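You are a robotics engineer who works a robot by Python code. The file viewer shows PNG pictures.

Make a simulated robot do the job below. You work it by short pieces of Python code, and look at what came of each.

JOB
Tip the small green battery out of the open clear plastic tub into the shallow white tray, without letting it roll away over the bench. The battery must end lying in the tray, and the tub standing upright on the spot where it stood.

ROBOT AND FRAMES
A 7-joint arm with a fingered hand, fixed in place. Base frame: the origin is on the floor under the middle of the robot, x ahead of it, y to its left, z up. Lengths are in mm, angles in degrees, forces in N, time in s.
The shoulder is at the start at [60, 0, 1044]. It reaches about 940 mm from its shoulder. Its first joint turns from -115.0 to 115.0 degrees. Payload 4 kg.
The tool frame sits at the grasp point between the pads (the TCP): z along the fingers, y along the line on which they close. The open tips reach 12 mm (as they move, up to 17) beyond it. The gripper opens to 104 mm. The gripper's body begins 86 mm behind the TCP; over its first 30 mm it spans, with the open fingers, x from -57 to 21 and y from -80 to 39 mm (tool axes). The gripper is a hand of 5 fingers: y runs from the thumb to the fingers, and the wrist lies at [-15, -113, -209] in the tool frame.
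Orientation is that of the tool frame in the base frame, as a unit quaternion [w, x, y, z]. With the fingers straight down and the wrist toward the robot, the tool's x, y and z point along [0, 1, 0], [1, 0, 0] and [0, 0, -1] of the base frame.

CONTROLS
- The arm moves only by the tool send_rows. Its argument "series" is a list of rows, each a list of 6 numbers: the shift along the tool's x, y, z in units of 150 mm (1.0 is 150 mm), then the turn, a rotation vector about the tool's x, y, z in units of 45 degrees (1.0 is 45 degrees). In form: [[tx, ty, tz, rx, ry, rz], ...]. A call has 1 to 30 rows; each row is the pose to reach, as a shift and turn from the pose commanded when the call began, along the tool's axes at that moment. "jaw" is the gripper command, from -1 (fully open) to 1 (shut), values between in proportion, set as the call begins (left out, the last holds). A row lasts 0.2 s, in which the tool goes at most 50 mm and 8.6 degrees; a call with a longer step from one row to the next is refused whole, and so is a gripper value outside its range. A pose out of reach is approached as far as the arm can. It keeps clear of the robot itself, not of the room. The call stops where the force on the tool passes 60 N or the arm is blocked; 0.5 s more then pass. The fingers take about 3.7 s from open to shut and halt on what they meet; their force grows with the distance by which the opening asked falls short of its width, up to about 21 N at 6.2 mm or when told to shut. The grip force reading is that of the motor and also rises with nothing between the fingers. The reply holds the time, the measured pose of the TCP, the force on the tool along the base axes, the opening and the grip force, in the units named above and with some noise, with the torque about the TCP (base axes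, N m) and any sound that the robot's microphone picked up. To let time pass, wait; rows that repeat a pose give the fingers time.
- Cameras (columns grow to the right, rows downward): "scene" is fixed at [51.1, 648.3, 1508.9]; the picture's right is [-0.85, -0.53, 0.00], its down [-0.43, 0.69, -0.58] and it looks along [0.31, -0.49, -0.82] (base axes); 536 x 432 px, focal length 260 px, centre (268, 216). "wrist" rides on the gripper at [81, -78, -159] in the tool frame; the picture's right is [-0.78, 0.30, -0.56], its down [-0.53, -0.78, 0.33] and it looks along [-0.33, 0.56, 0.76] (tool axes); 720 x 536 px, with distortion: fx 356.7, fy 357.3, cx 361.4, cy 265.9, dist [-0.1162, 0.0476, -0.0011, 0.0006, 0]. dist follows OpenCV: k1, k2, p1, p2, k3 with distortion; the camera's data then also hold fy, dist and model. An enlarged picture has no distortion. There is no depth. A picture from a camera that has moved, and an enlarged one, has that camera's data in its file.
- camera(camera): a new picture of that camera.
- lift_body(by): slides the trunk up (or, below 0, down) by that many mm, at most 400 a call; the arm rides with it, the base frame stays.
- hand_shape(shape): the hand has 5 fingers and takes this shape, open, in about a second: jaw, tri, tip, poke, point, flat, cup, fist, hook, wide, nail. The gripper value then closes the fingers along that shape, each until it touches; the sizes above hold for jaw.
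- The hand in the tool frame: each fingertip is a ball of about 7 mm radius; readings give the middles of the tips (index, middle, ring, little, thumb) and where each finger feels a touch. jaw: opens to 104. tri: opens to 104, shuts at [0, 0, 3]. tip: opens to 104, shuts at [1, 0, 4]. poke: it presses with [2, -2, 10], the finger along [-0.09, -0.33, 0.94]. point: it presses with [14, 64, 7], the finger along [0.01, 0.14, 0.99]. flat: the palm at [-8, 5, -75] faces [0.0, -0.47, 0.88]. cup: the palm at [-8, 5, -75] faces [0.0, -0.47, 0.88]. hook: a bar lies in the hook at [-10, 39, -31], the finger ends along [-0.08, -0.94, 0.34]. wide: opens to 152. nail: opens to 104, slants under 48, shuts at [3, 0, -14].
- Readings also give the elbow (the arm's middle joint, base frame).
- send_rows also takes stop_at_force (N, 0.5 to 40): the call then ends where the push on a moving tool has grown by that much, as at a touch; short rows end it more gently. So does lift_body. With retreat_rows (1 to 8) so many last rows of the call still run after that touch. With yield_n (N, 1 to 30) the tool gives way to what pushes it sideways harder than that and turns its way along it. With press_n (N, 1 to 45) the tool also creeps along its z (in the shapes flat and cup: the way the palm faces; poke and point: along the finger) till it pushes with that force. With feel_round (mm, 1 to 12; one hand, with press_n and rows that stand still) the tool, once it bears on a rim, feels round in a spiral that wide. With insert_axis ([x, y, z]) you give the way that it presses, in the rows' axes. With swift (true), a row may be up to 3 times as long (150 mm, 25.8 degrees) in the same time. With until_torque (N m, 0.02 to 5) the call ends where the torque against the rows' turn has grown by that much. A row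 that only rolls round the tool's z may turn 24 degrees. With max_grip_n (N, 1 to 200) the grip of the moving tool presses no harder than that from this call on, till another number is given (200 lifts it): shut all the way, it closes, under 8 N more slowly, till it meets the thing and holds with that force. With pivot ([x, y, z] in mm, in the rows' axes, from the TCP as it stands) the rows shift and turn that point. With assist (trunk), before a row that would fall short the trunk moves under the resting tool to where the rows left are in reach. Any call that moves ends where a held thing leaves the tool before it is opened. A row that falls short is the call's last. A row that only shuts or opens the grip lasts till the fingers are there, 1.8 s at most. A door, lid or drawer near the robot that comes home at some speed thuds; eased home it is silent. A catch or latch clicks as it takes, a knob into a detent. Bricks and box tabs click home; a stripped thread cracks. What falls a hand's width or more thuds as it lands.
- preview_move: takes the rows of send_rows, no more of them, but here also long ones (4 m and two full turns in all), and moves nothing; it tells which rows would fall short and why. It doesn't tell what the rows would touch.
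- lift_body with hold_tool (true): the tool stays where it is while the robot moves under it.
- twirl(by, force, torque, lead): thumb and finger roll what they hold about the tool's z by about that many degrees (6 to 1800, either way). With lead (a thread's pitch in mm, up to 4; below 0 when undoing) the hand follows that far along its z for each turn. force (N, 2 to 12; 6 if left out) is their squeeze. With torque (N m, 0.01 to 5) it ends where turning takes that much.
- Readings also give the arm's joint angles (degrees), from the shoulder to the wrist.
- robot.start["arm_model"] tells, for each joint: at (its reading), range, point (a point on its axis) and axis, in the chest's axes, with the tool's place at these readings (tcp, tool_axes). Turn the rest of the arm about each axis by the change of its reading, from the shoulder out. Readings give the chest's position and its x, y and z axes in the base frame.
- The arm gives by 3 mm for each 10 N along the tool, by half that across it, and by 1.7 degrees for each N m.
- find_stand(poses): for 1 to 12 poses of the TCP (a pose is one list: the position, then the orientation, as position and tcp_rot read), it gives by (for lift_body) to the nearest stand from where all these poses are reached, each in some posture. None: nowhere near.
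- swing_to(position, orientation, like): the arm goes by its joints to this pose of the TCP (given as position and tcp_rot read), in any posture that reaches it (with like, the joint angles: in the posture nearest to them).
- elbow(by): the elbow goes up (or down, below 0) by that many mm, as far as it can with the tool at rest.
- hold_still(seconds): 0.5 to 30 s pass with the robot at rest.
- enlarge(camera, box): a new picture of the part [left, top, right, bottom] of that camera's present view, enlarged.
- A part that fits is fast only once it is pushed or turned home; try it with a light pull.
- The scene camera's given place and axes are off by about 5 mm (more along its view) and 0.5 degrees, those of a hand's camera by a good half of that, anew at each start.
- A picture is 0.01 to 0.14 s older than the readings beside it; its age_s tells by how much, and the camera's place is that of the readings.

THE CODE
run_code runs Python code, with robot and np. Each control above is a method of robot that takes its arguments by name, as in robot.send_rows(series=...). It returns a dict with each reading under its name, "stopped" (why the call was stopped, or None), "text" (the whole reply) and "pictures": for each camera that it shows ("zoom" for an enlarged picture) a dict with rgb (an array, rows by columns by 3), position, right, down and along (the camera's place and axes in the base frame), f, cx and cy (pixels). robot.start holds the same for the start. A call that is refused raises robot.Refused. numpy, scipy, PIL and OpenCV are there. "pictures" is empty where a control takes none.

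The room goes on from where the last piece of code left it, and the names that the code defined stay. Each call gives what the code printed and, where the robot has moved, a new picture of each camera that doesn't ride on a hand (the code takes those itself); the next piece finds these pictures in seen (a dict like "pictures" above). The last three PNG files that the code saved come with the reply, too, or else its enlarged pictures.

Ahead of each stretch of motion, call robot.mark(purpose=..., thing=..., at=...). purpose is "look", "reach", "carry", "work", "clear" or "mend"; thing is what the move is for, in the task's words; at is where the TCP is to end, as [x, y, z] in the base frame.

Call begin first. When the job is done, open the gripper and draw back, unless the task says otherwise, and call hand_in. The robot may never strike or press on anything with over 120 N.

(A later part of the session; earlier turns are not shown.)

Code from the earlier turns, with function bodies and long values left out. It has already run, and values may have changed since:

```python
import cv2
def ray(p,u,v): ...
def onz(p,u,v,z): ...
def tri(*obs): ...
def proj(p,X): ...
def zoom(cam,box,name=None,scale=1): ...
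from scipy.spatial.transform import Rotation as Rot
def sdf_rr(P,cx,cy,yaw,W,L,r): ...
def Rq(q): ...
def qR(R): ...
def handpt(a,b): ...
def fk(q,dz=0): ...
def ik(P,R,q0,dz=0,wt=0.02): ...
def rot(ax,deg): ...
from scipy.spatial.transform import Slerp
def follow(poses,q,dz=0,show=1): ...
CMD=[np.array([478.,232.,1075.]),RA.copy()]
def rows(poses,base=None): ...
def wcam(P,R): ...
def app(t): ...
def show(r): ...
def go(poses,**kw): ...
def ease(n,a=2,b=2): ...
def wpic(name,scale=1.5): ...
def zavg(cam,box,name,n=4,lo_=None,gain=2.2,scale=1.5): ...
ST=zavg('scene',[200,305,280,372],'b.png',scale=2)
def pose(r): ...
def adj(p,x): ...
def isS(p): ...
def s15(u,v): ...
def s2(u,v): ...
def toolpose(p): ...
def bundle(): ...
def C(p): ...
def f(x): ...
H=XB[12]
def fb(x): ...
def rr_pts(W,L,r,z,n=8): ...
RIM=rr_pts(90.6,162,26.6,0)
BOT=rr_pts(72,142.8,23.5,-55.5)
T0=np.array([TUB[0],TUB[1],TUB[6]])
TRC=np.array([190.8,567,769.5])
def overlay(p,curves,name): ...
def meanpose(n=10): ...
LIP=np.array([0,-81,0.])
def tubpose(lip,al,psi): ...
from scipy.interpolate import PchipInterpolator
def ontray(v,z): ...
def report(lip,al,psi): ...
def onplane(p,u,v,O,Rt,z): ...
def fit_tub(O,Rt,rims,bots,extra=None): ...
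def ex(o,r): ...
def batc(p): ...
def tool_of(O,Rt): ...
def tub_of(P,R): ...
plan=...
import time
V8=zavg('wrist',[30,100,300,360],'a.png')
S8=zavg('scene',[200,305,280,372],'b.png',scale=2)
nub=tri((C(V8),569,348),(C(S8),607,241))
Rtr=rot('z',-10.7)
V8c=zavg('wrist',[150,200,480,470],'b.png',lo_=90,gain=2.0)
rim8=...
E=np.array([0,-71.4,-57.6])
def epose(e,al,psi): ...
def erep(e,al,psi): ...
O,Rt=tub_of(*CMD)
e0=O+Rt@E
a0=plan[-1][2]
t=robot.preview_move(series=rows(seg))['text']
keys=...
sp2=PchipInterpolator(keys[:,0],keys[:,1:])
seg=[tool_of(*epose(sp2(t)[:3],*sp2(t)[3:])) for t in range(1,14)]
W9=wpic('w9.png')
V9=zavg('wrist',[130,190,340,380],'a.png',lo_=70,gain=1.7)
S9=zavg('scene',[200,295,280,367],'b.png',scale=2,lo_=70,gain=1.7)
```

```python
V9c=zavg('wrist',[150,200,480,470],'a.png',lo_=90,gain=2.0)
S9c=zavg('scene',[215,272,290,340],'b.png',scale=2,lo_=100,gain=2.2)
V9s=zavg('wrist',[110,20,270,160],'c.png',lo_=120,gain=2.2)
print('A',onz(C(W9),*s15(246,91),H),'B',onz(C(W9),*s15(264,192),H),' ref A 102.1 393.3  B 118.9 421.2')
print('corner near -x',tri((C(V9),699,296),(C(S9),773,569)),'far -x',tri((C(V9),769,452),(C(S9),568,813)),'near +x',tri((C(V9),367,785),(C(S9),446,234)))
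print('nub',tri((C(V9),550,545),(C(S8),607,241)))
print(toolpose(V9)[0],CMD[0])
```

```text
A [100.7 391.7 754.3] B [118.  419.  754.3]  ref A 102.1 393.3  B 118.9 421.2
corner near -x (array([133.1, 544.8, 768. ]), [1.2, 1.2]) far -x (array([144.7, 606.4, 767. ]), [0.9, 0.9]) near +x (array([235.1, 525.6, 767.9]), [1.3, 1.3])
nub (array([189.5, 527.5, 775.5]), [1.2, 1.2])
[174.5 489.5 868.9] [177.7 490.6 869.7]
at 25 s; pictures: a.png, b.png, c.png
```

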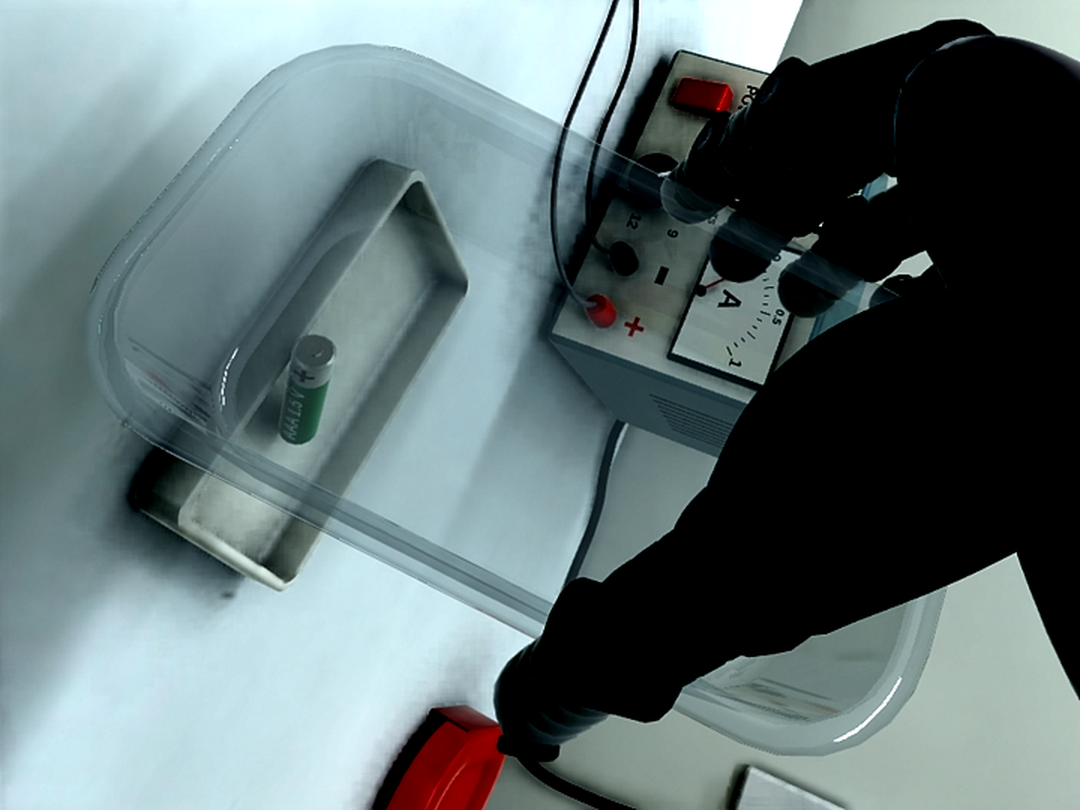

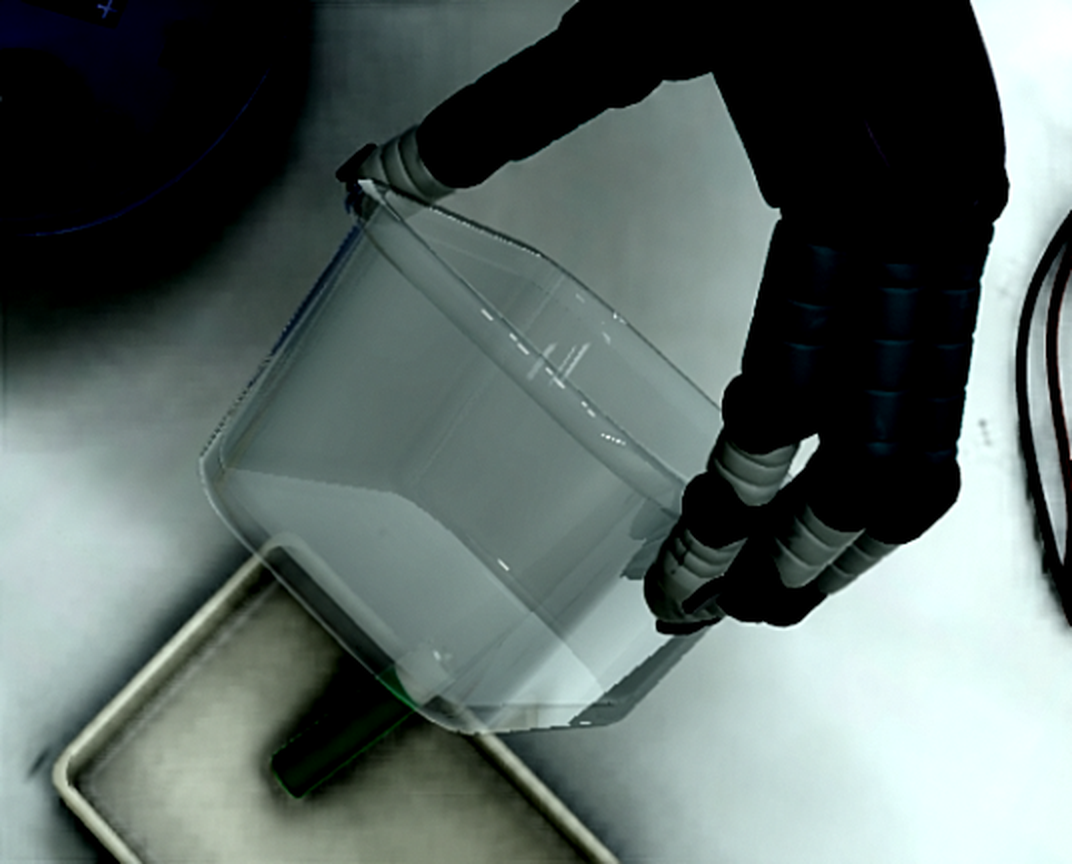

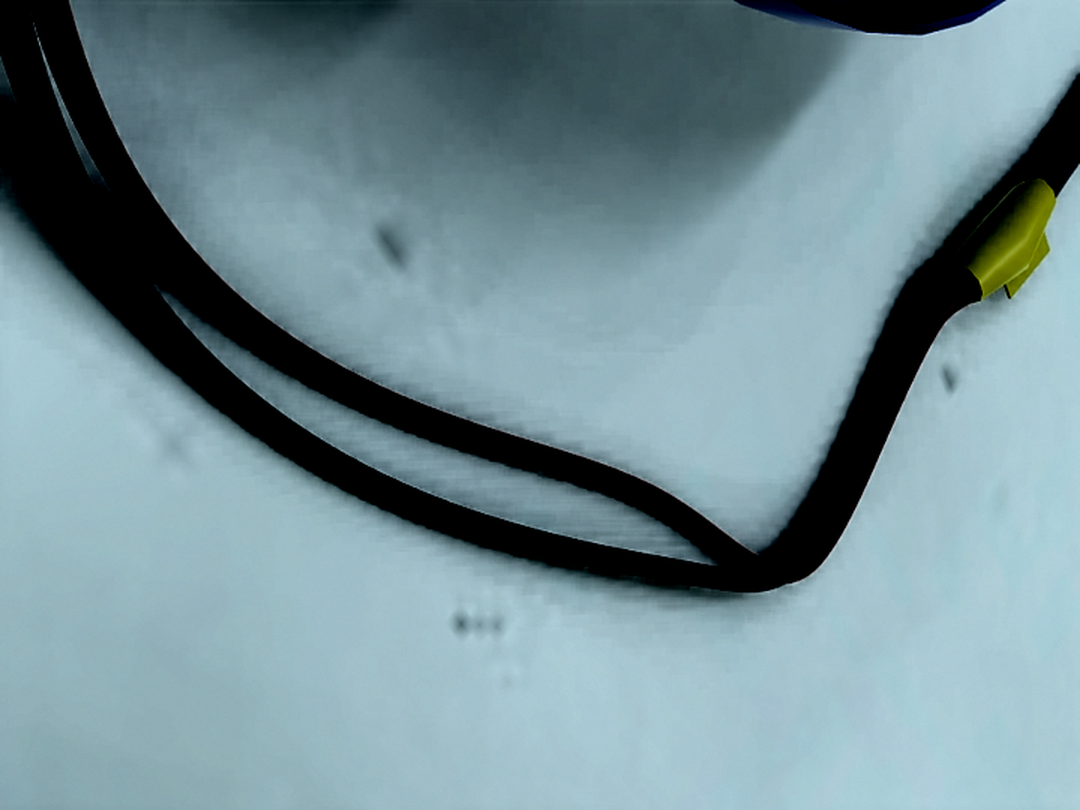

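```python
rim9=[(365,44),(318,50),(278,68),(195,164),(118,255),(92,300),(88,355),(106,403),(146,440),(240,489),(380,558),(520,629),(700,718),(755,744),(812,756),(865,742),(908,702),(934,650),(946,595),(425,58),(520,103),(620,152)]
def imgdist(c,curve,ps_):
    uv=proj(C(c),curve);d=np.linalg.norm(curve.mean(0)-c['position'])/c['f']
    hull=cv2.convexHull(uv.astype(np.float32))
    return np.array([-cv2.pointPolygonTest(hull,(float(u),float(v)),True)*d for u,v in ps_])
def ex9(o,r):
    return np.r_[imgdist(S9c,(RIM+[0,0,1])@r.T+o,[(440,205),(540,252),(620,313),(710,397)]),imgdist(S9c,np.r_[BOT,rr_pts(66,136.8,20.5,-57.6)]@r.T+o,[(215,507),(300,595),(420,713),(540,729)])]
O,Rt=tub_of(*toolpose(V9c))
for exx in (None,ex9):
    O9,Rt9=fit_tub(O,Rt,[(V9c,rim9)],[],exx)
    print('E',O9+Rt9@E,'lip',O9+Rt9@LIP,'nub in tub',(np.array([189.5,527.5,775.5])-O9)@Rt9, 'E in tray',(O9+Rt9@E-[190.1,566.2,768])@Rtr)
    print('floor edge seen',[onplane(C(V9),*p,O9,Rt9,-57) for p in [(500,482),(545,428),(600,378),(437,600)]], [onplane(C(V9),*p,O9,Rt9,-53) for p in [(435,548),(419,600),(560,375)]])
```

```text
fit [ 2.2 -0.2 -0.1 -3.   0.6  0.3] sd [0.2 1.1 0.7 2.  1.1 0.5] [ 0.2  0.3  0.3 -0.5 -0.2  0.2  0.1  0.  -0.3 -0.1 -0.1  0.1  0.1 -0.1
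  0.1  0.2 -0.1  0.2 -0.2 -0.5 -0.1  0.1  0.  -0.  -0.  -0.1  0.   0. ]
E [182.7 512.2 768.1] lip [172.4 455.4 776.8] nub in tub [  3.9 -59.3 -70.8] E in tray [  2.8 -54.5   0.1]
floor edge seen [array([  0.4, -69. , -57. ]), array([-11.1, -68. , -57. ]), array([-23.3, -65.2, -57. ]), array([ 21.4, -66.4, -57. ])] [array([ 15.3, -70.2, -53. ]), array([ 23.3, -67.5, -53. ]), array([-19.2, -70. , -53. ])]
fit [ 2.3 -0.6  0.3 -2.1  0.9  0.1] sd [0.2 1.1 0.8 2.  1.1 0.5] [ 0.2  0.3  0.3 -0.6 -0.3  0.1 -0.  -0.  -0.2 -0.  -0.1  0.1 -0.  -0.1
  0.1  0.2 -0.2  0.1 -0.4 -0.4 -0.2 -0.1  2.8  2.6  2.8  2.3  1.2 -0.3
  0.4 -3.2  0.  -0.   0.  -0.   0.   0. ]
E [182.5 513.1 768.3] lip [172.4 456.1 776.1] nub in tub [  4.4 -60.  -70.2] E in tray [  2.4 -53.6   0.3]
floor edge seen [array([  0.6, -69.7, -57. ]), array([-10.9, -68.7, -57. ]), array([-23.1, -65.8, -57. ]), array([ 21.7, -67. , -57. ])] [array([ 15.5, -70.8, -53. ]), array([ 23.6, -68.1, -53. ]), array([-19.1, -70.6, -53. ])]
at 25 s; pictures: none, as the robot has not moved
```

```python
Pa,Ra=CMD[0].copy(),CMD[1].copy()
pd=np.array([np.cos(np.radians(69)),np.sin(np.radians(69)),0])
seg=[(Pa+pd*s_+[0,0,z],Ra) for s_,z in [(2,1.8),(6,3),(10,3),(13,3),(16,3),(19,3),(22,3),(25,3),(28,3),(30,3)]]
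robot.mark(purpose='mend',thing='battery propped on the rim of the white tray',at=seg[-1][0].tolist())
r10=go(seg)
time.sleep(0.5)
V10=zavg('wrist',[130,190,340,400],'a.png',lo_=70,gain=1.7)
S10=zavg('scene',[200,295,280,367],'b.png',scale=2,lo_=70,gain=1.7)
```

```text
stopped None
time_s 27.4
position [187.1, 517.9, 872.7]
tcp_rot [0.367, -0.58, 0.688, 0.235]
wrist_force [0.5, -0.6, -1.3]
moment [-0.03, 0.02, 0.02]
finger_gap 85.9
finger_force 9.8
fingertips [[7.2, 46.8, 4.1], [-9.6, 41.4, 3.7], [-27.2, 40.0, -0.4], [-42.7, 39.6, -12.0], [0.2, -57.6, 2.0]]
joint angles [-9.2, 69.7, 72.1, 111.8, 119.8, -10.8, 92.5]
elbow [384.9, 53.9, 1165.5]
touch [[7.4, 42.3, 0.5], [-10.1, 36.3, 4.8], [-27.0, 34.6, 0.4], None, [0.0, -50.5, -1.2]]
joints allow a turn about the tool's z of [140.0, -360.0]
trunk travel left (down, up) [-624.0, 366.0]
chest position [2.6, 2.2, 1044.9]
err [-1.3 -0.7  0. ] [-0.1  0.   0. ]
at 27 s; pictures: scene, a.png, b.png
```

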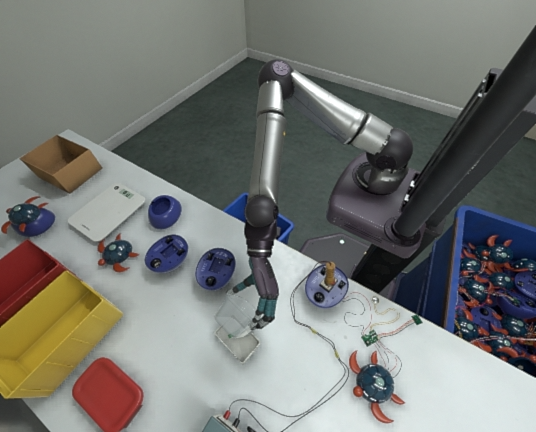

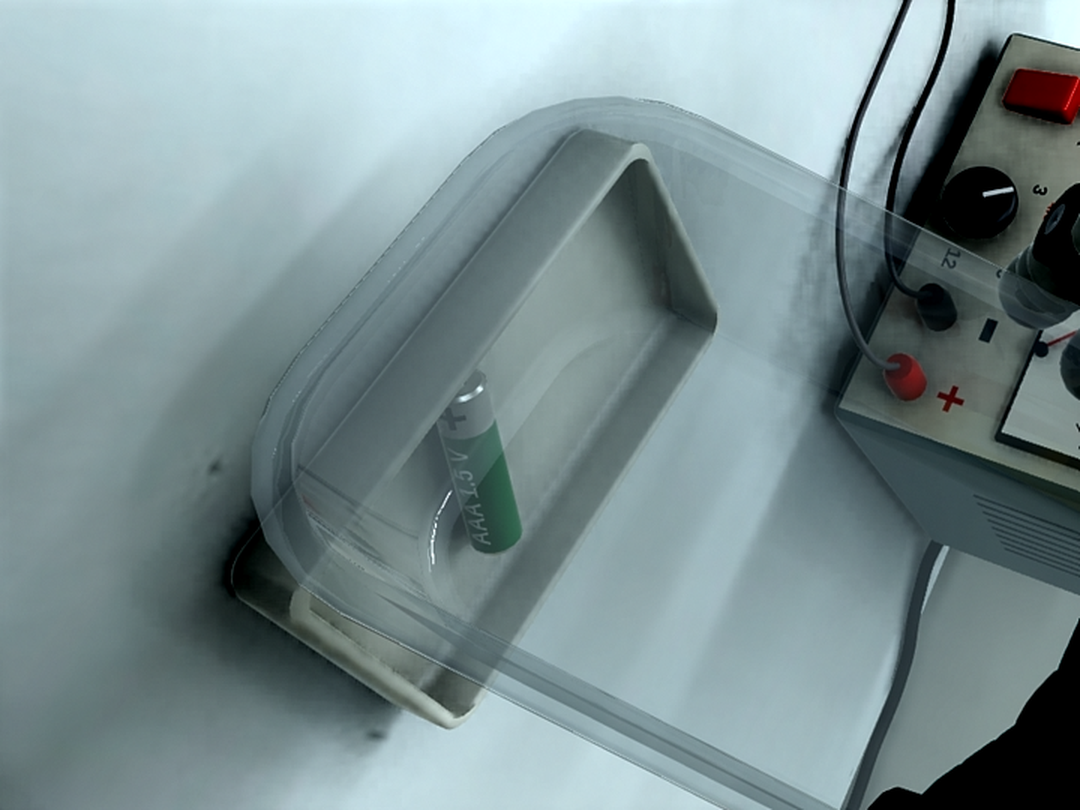

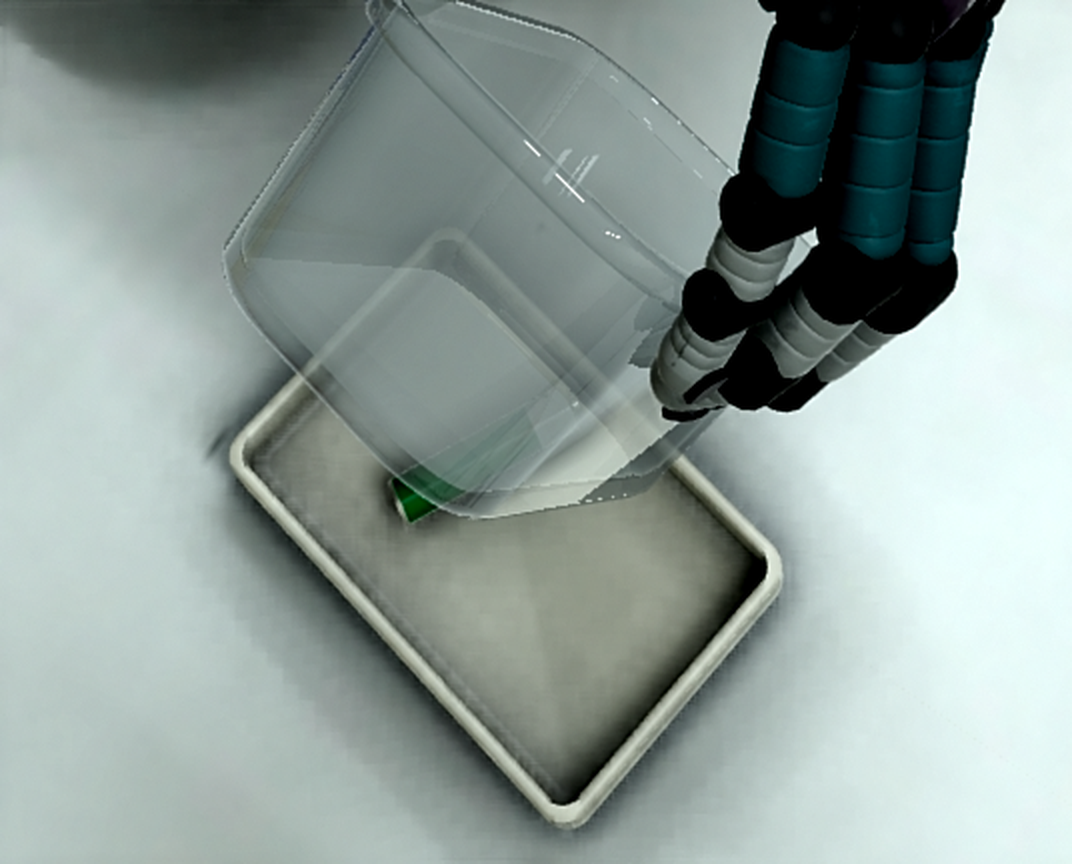

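```python
Oc,Rc=tub_of(*CMD)
Om=Oc+Rc@[0.8,-0.4,0];Rm=Rc@Rot.from_rotvec(np.radians([-2.0,0.7,0.2])).as_matrix()
Gp=Rm.T@(CMD[0]-Om);Gr=Rm.T@CMD[1]
Pend,Rend=tool_of(T0+[0,0,9],np.eye(3))
Pa,Ra=CMD[0].copy(),CMD[1].copy()
sl=Slerp([0,1],Rot.from_matrix([Ra,Rend]))
n=15;ts=np.r_[ease(n-2,2,3),1,1]
lowz=PchipInterpolator([0,2,5,9,12,14,15],[773,783,791,789,779,767,763.3])
seg=[]
for i,t in enumerate(ts):
    P=Pa+(Pend-Pa)*t;R=sl(min(t,1)).as_matrix();O,Rt=tub_of(P,R);pts=np.r_[RIM,BOT+[0,0,-2.1]]@Rt.T+O
    P[2]+=lowz(i+1)-pts[:,2].min();seg.append((P,R));print(P,pts[:,:2].min(0),pts[:,:2].max(0))
t=robot.preview_move(series=rows(seg+[(Pend-[0,0,14],Rend)]))['text'];print(t,Pend)
if t.startswith('every'):
    robot.mark(purpose='carry',thing='clear plastic tub, back to its spot',at=(Pend-[0,0,9]).tolist())
    r11=go(seg)
    V11=zavg('wrist',[150,200,480,470],'a.png',lo_=90,gain=2.0)
    O,Rt=tub_of(*CMD);overlay(V11,[RIM@Rt.T+O],'a.png')
    S11=zavg('scene',[200,235,315,370],'b.png',scale=2);overlay(S11,[RIM@Rt.T+O],'b.png')
```

```text
[188.7 515.1 879.9] [142.2 474.3] [237.3 585.1]
[189.4 508.  885.7] [142.6 460.5] [238.2 580.2]
[190.4 497.3 890.2] [143.3 440.1] [239.5 572.2]
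[191.3 486.7 892.6] [144.2 420.3] [240.6 563.1]
[192.3 476.  891.7] [145.3 401.6] [241.7 553. ]
[193.3 465.4 887.9] [146.5 383.9] [242.7 541.7]
[194.2 454.7 882.3] [147.9 367.2] [243.6 529.3]
[195.2 444.1 875.2] [149.4 351.8] [244.4 515.9]
[196.1 433.4 866.6] [151.1 337.7] [245.1 501.5]
[197.1 422.8 855.7] [152.9 325. ] [245.7 486. ]
[197.8 414.8 844.7] [154.4 316.5] [246.1 478.2]
[198.3 409.5 835.1] [155.4 311.2] [246.4 473.3]
[198.6 406.8 826.5] [155.9 308.7] [246.5 470.7]
[198.6 406.8 820.4] [155.9 308.7] [246.5 470.7]
[198.6 406.8 816.7] [155.9 308.7] [246.5 470.7]
every row is in reach
fingertips at the last pose, as now bent (base frame): [[151.0, 395.0, 798.0], [156.0, 410.0, 792.0], [156.0, 428.0, 790.0], [154.0, 447.0, 795.0], [254.0, 410.0, 805.0]] [198.6 406.8 816.7]
stopped None
time_s 30.8
position [197.0, 405.5, 817.7]
tcp_rot [0.105, 0.72, -0.667, 0.161]
wrist_force [-0.1, 0.5, -0.9]
moment [0.02, -0.02, -0.02]
finger_gap 86.4
finger_force 10.0
fingertips [[6.4, 46.7, 4.6], [-10.7, 41.3, 4.9], [-27.2, 40.0, -0.4], [-42.7, 39.6, -12.0], [0.2, -57.6, 2.0]]
joint angles [-31.8, 76.0, 65.4, 75.3, 146.2, -88.4, 96.8]
elbow [346.2, 181.6, 1127.3]
touch [[7.5, 41.7, 1.3], [-10.1, 36.5, 4.2], [-26.9, 34.4, -0.4], None, [-0.3, -50.3, -2.1]]
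joints allow a turn about the tool's z of [90.0, -280.0]
trunk travel left (down, up) [-624.0, 366.0]
chest position [2.2, 2.7, 1045.0]
err [-1.6 -1.3  1. ] [-0.1  0.3  0.1]
at 31 s; pictures: scene, a.png, b.png
```

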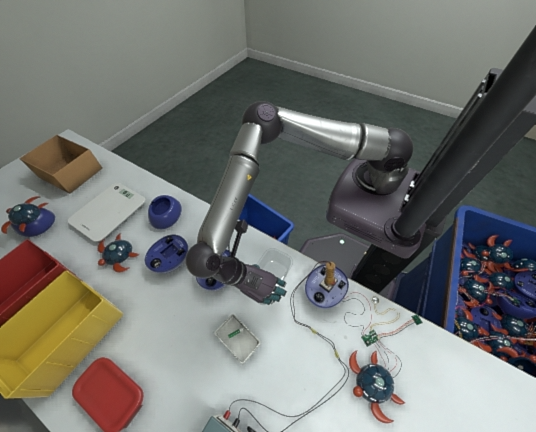

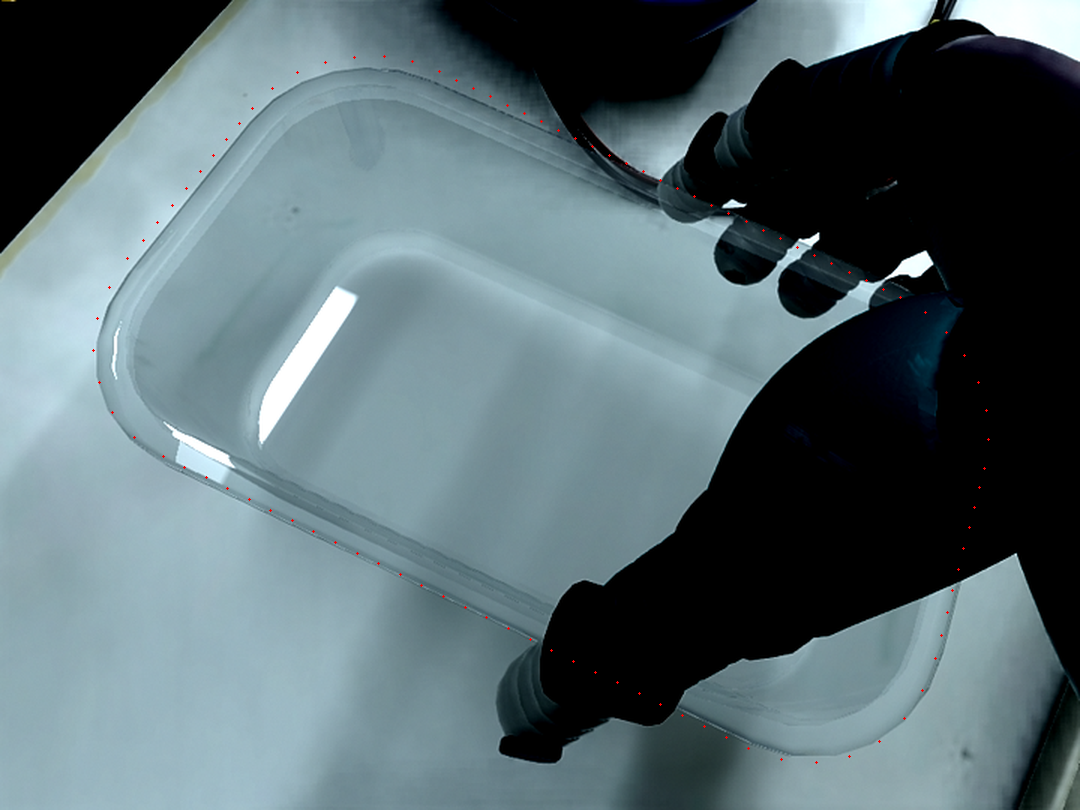

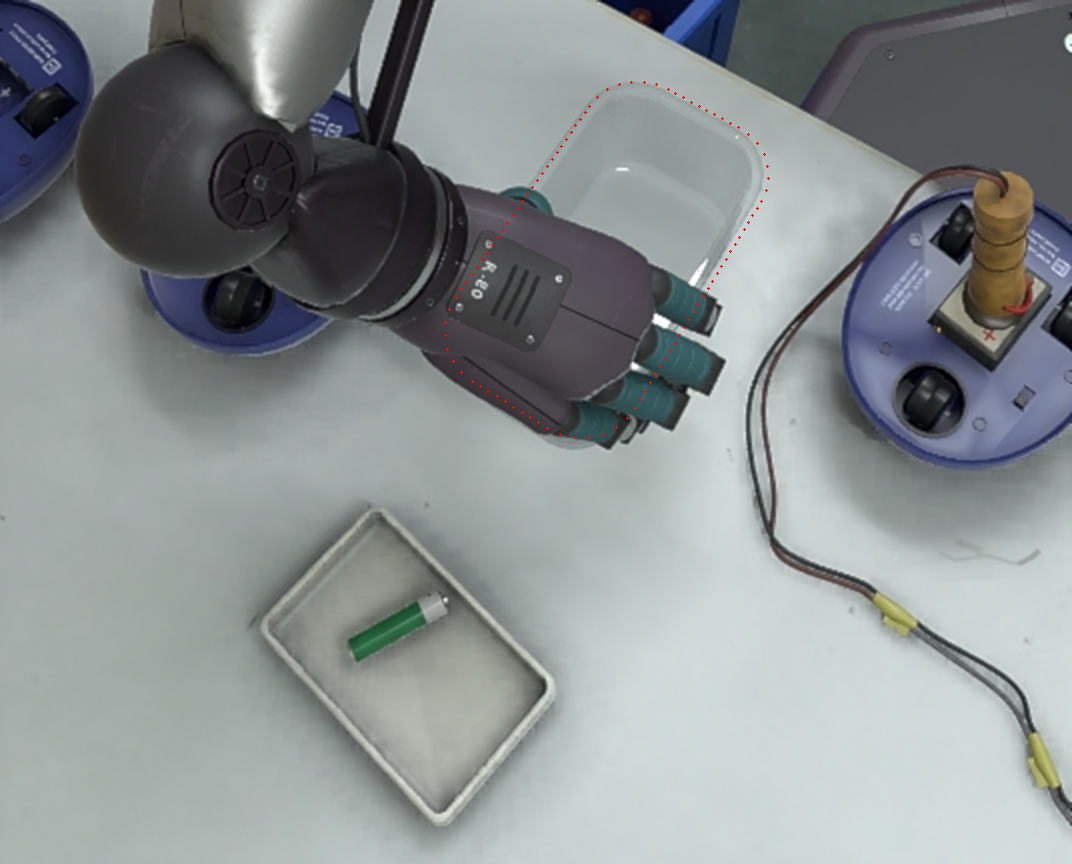

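```python
rim11=[(378,68),(328,74),(288,91),(200,186),(125,280),(102,325),(97,372),(118,423),(158,458),(240,498),(380,565),(520,632),(700,720),(760,746),(815,756),(872,742),(915,704),(940,655),(956,595),(430,77),(520,115)]
O,Rt=tub_of(*CMD)
O11,Rt11=fit_tub(O,Rt,[(V11,rim11),(S11,[(637,81),(600,92),(560,143),(700,107),(745,134),(764,170),(755,205),(720,263)])],[])
seg=[tool_of(T0+[-0.7*k,0,dz],rot('x',-1.2*k)) for dz,k in [(6,0.5),(3,1),(1,1),(-0.5,1),(-2,1),(-3.5,1)]]
r12=go(seg,stop_at_force=2.5)
V12=zavg('wrist',[150,200,480,470],'a.png',lo_=90,gain=2.0);overlay(V12,[RIM+T0],'a.png')
S12=zavg('scene',[225,235,315,320],'b.png',scale=2);overlay(S12,[RIM+T0],'b.png')
```

```text
fit [-0.   1.3 -1.3 -0.9 -1.6  1.4] sd [0.2 0.6 0.6 1.2 0.8 0.3] [-0.5 -0.8 -0.9 -0.6 -0.6 -0.3  0.  -0.2 -0.5 -0.4 -0.2 -0.   0.5  0.2
 -0.4 -0.6 -0.6 -0.2  0.3  0.2  1.2  0.8 -0.   0.4  1.1  0.4 -0.  -0.3
 -1.  -0.   0.  -0.  -0.  -0.   0. ]
stopped stopped in row 6: the force on the tool changed by as much as was asked; the commanded pose now lies on the row's line, as far along as the tool got
time_s 32.7
position [197.2, 407.4, 807.0]
tcp_rot [0.112, 0.719, -0.665, 0.17]
wrist_force [0.1, -0.3, 0.5]
moment [0.05, -0.06, 0.0]
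finger_gap 85.0
finger_force 9.5
fingertips [[4.8, 45.7, 3.4], [-10.7, 41.3, 4.9], [-27.2, 40.0, -0.4], [-42.7, 39.6, -12.0], [0.2, -57.6, 2.0]]
joint angles [-33.0, 77.3, 64.3, 74.0, 145.8, -88.7, 96.8]
elbow [346.6, 184.3, 1121.9]
touch [[5.7, 42.7, 1.9], [-9.7, 35.6, 3.9], [-27.1, 34.7, 0.4], None, [0.0, -50.1, -2.0]]
joints allow a turn about the tool's z of [90.0, -280.0]
trunk travel left (down, up) [-624.0, 366.0]
chest position [2.2, 2.6, 1045.0]
stopped in row 6 the force on the tool changed by as much as was asked; the commanded pose now lies on the row's line, as far along as the tool got
err [-0.7  0.7  3.1] [-0.3  0.1  0.2]
at 33 s; pictures: scene, a.png, b.png
```

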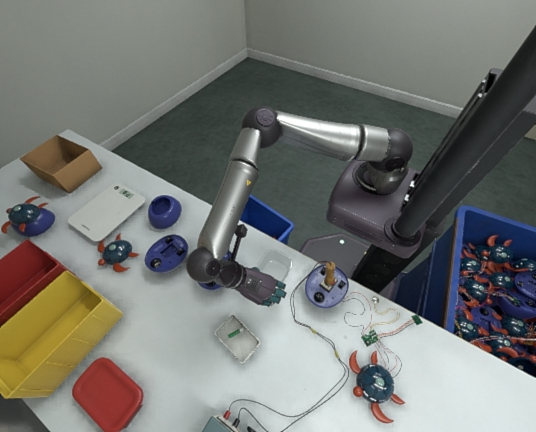

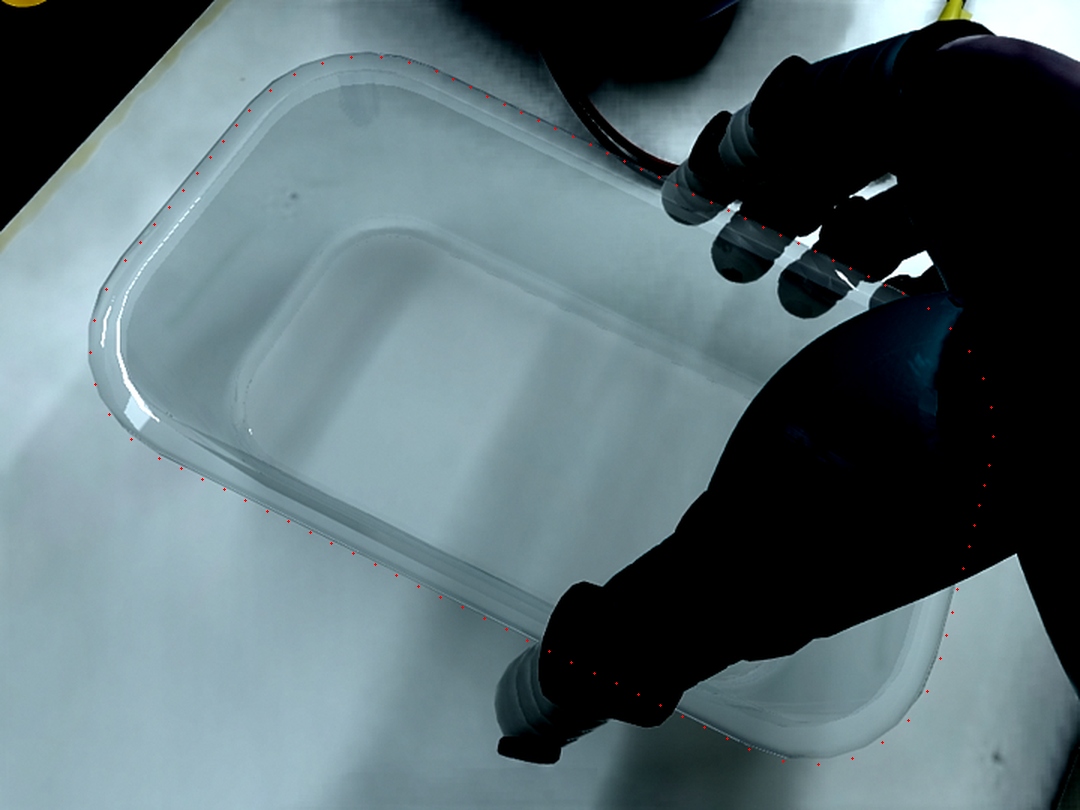

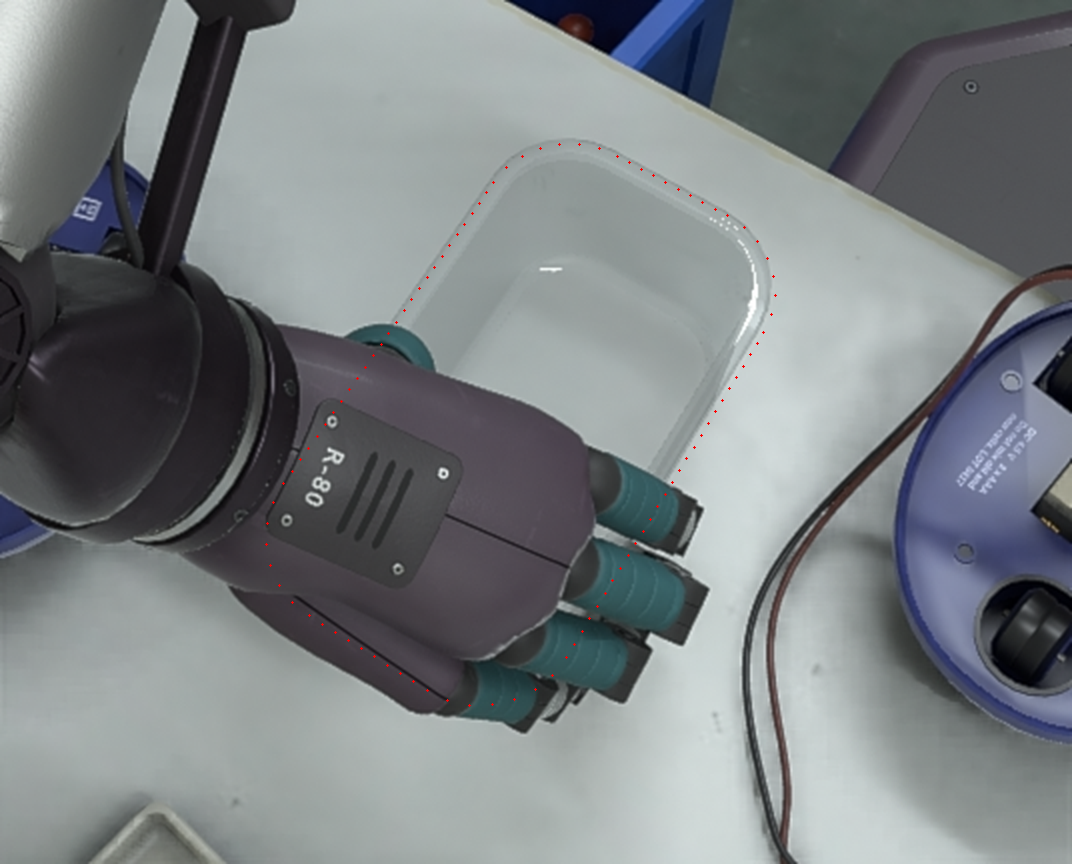

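```python
Pa,Ra=CMD[0].copy(),CMD[1].copy()
Pup=Pa+[15,0,140]
robot.mark(purpose='clear',thing='clear plastic tub',at=Pup.tolist())
r13=go([(Pa,Ra)],jaw=-0.65)
if r13['finger_gap']>115 and not any(r13.get('touch') or []):
    r14=go([(Pa+[15*t*t,0,140*t],Ra) for t in ease(7,2,2)],jaw=-1)
    W14=wpic('w14.png')
    V14=zavg('wrist',[150,250,560,536],'a.png');overlay(V14,[RIM+T0],'a.png')
    S14=zavg('scene',[160,220,400,432],'b.png',scale=2);overlay(S14,[RIM+T0],'b.png')
```

```text
stopped None
time_s 34.3
position [197.2, 407.4, 806.9]
tcp_rot [0.112, 0.719, -0.665, 0.17]
wrist_force [-0.2, -0.5, 0.5]
moment [0.0, 0.0, 0.01]
finger_gap 125.3
finger_force 0.1
fingertips [[5.1, 68.2, -4.4], [-11.4, 69.8, -2.6], [-28.6, 69.6, -5.9], [-42.9, 63.4, -24.4], [0.1, -71.0, -4.2]]
joint angles [-32.9, 77.3, 64.3, 74.0, 145.8, -88.7, 96.8]
elbow [346.7, 187.3, 1121.8]
mean force [0.09, 0.03, -0.01]
joints allow a turn about the tool's z of [90.0, -280.0]
trunk travel left (down, up) [-624.0, 366.0]
chest position [2.2, 2.7, 1045.0]
err [ 0.   0.  -0.1] [0. 0. 0.]
stopped None
time_s 36.2
position [211.0, 406.5, 946.4]
tcp_rot [0.112, 0.719, -0.665, 0.169]
wrist_force [0.5, 0.0, 0.1]
moment [0.02, -0.01, 0.01]
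finger_gap 151.6
finger_force 0.1
fingertips [[5.8, 82.1, -14.3], [-11.2, 82.8, -12.6], [-28.1, 83.6, -16.8], [-45.6, 77.8, -37.7], [-0.3, -84.4, -15.6]]
joint angles [-30.8, 65.4, 71.1, 70.6, 154.1, -101.6, 99.5]
elbow [332.4, 161.7, 1192.4]
joints allow a turn about the tool's z of [90.0, -30.0]
trunk travel left (down, up) [-624.0, 366.0]
chest position [2.1, 2.6, 1045.0]
err [-1.2 -0.9 -0.6] [ 0.1  0.1 -0. ]
at 36 s; pictures: scene, w14.png, a.png, b.png
```

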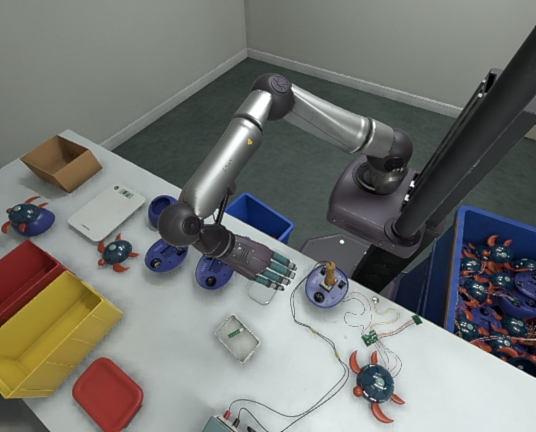

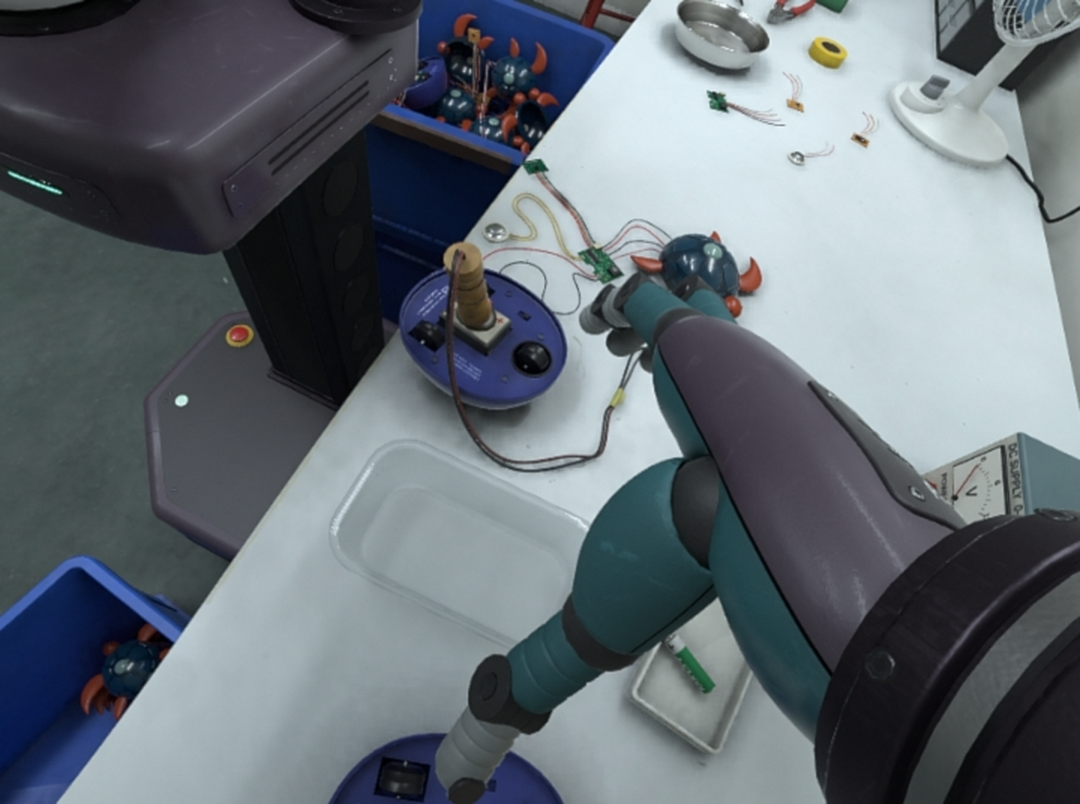

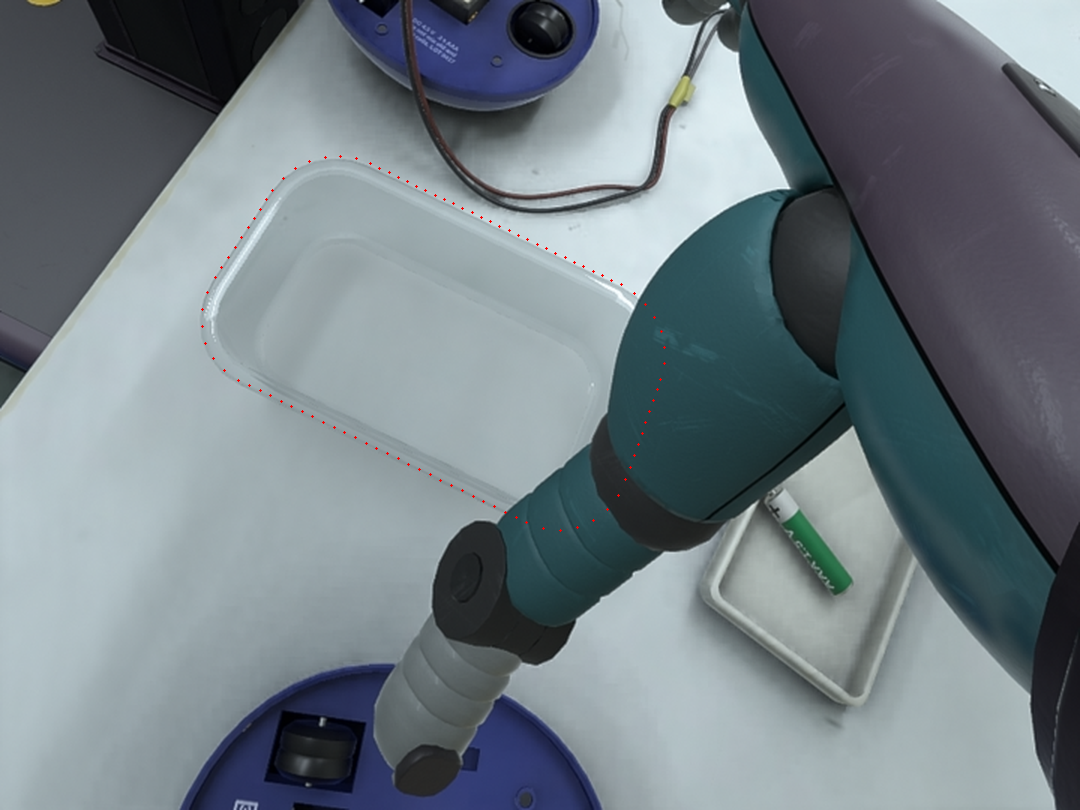

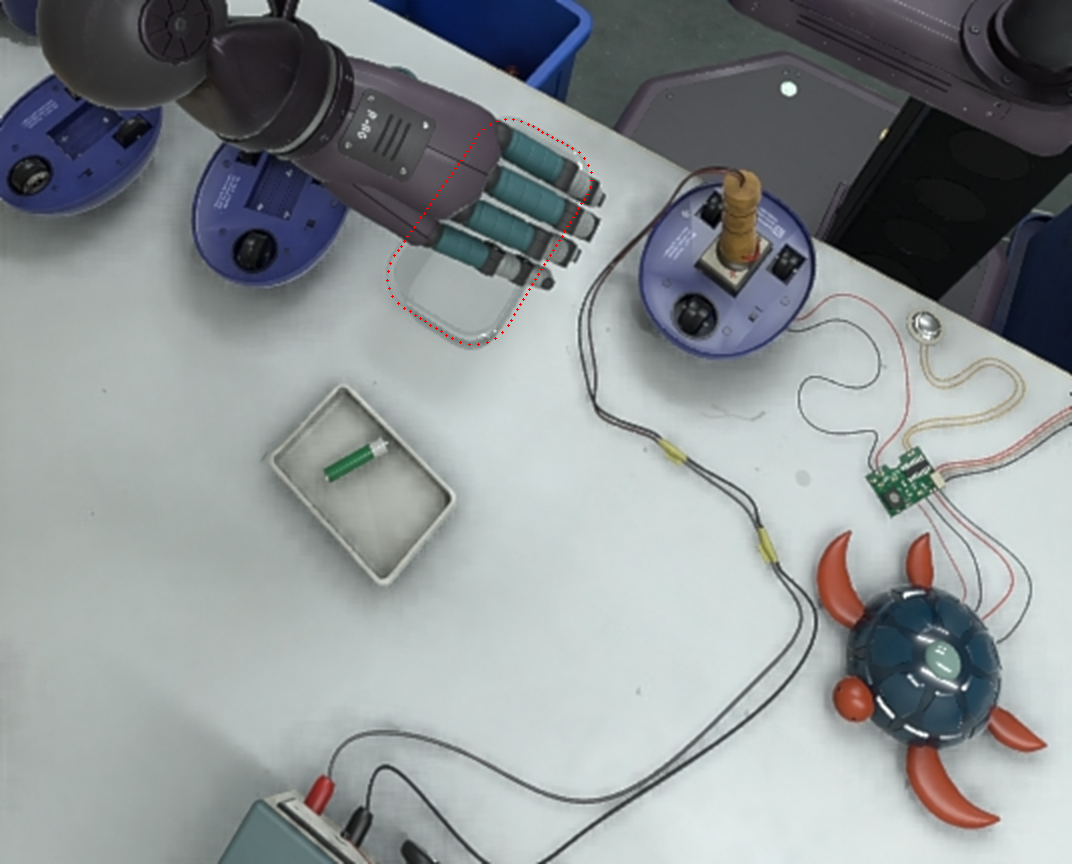

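Request:
hand_in()

```text
Handed in.
```

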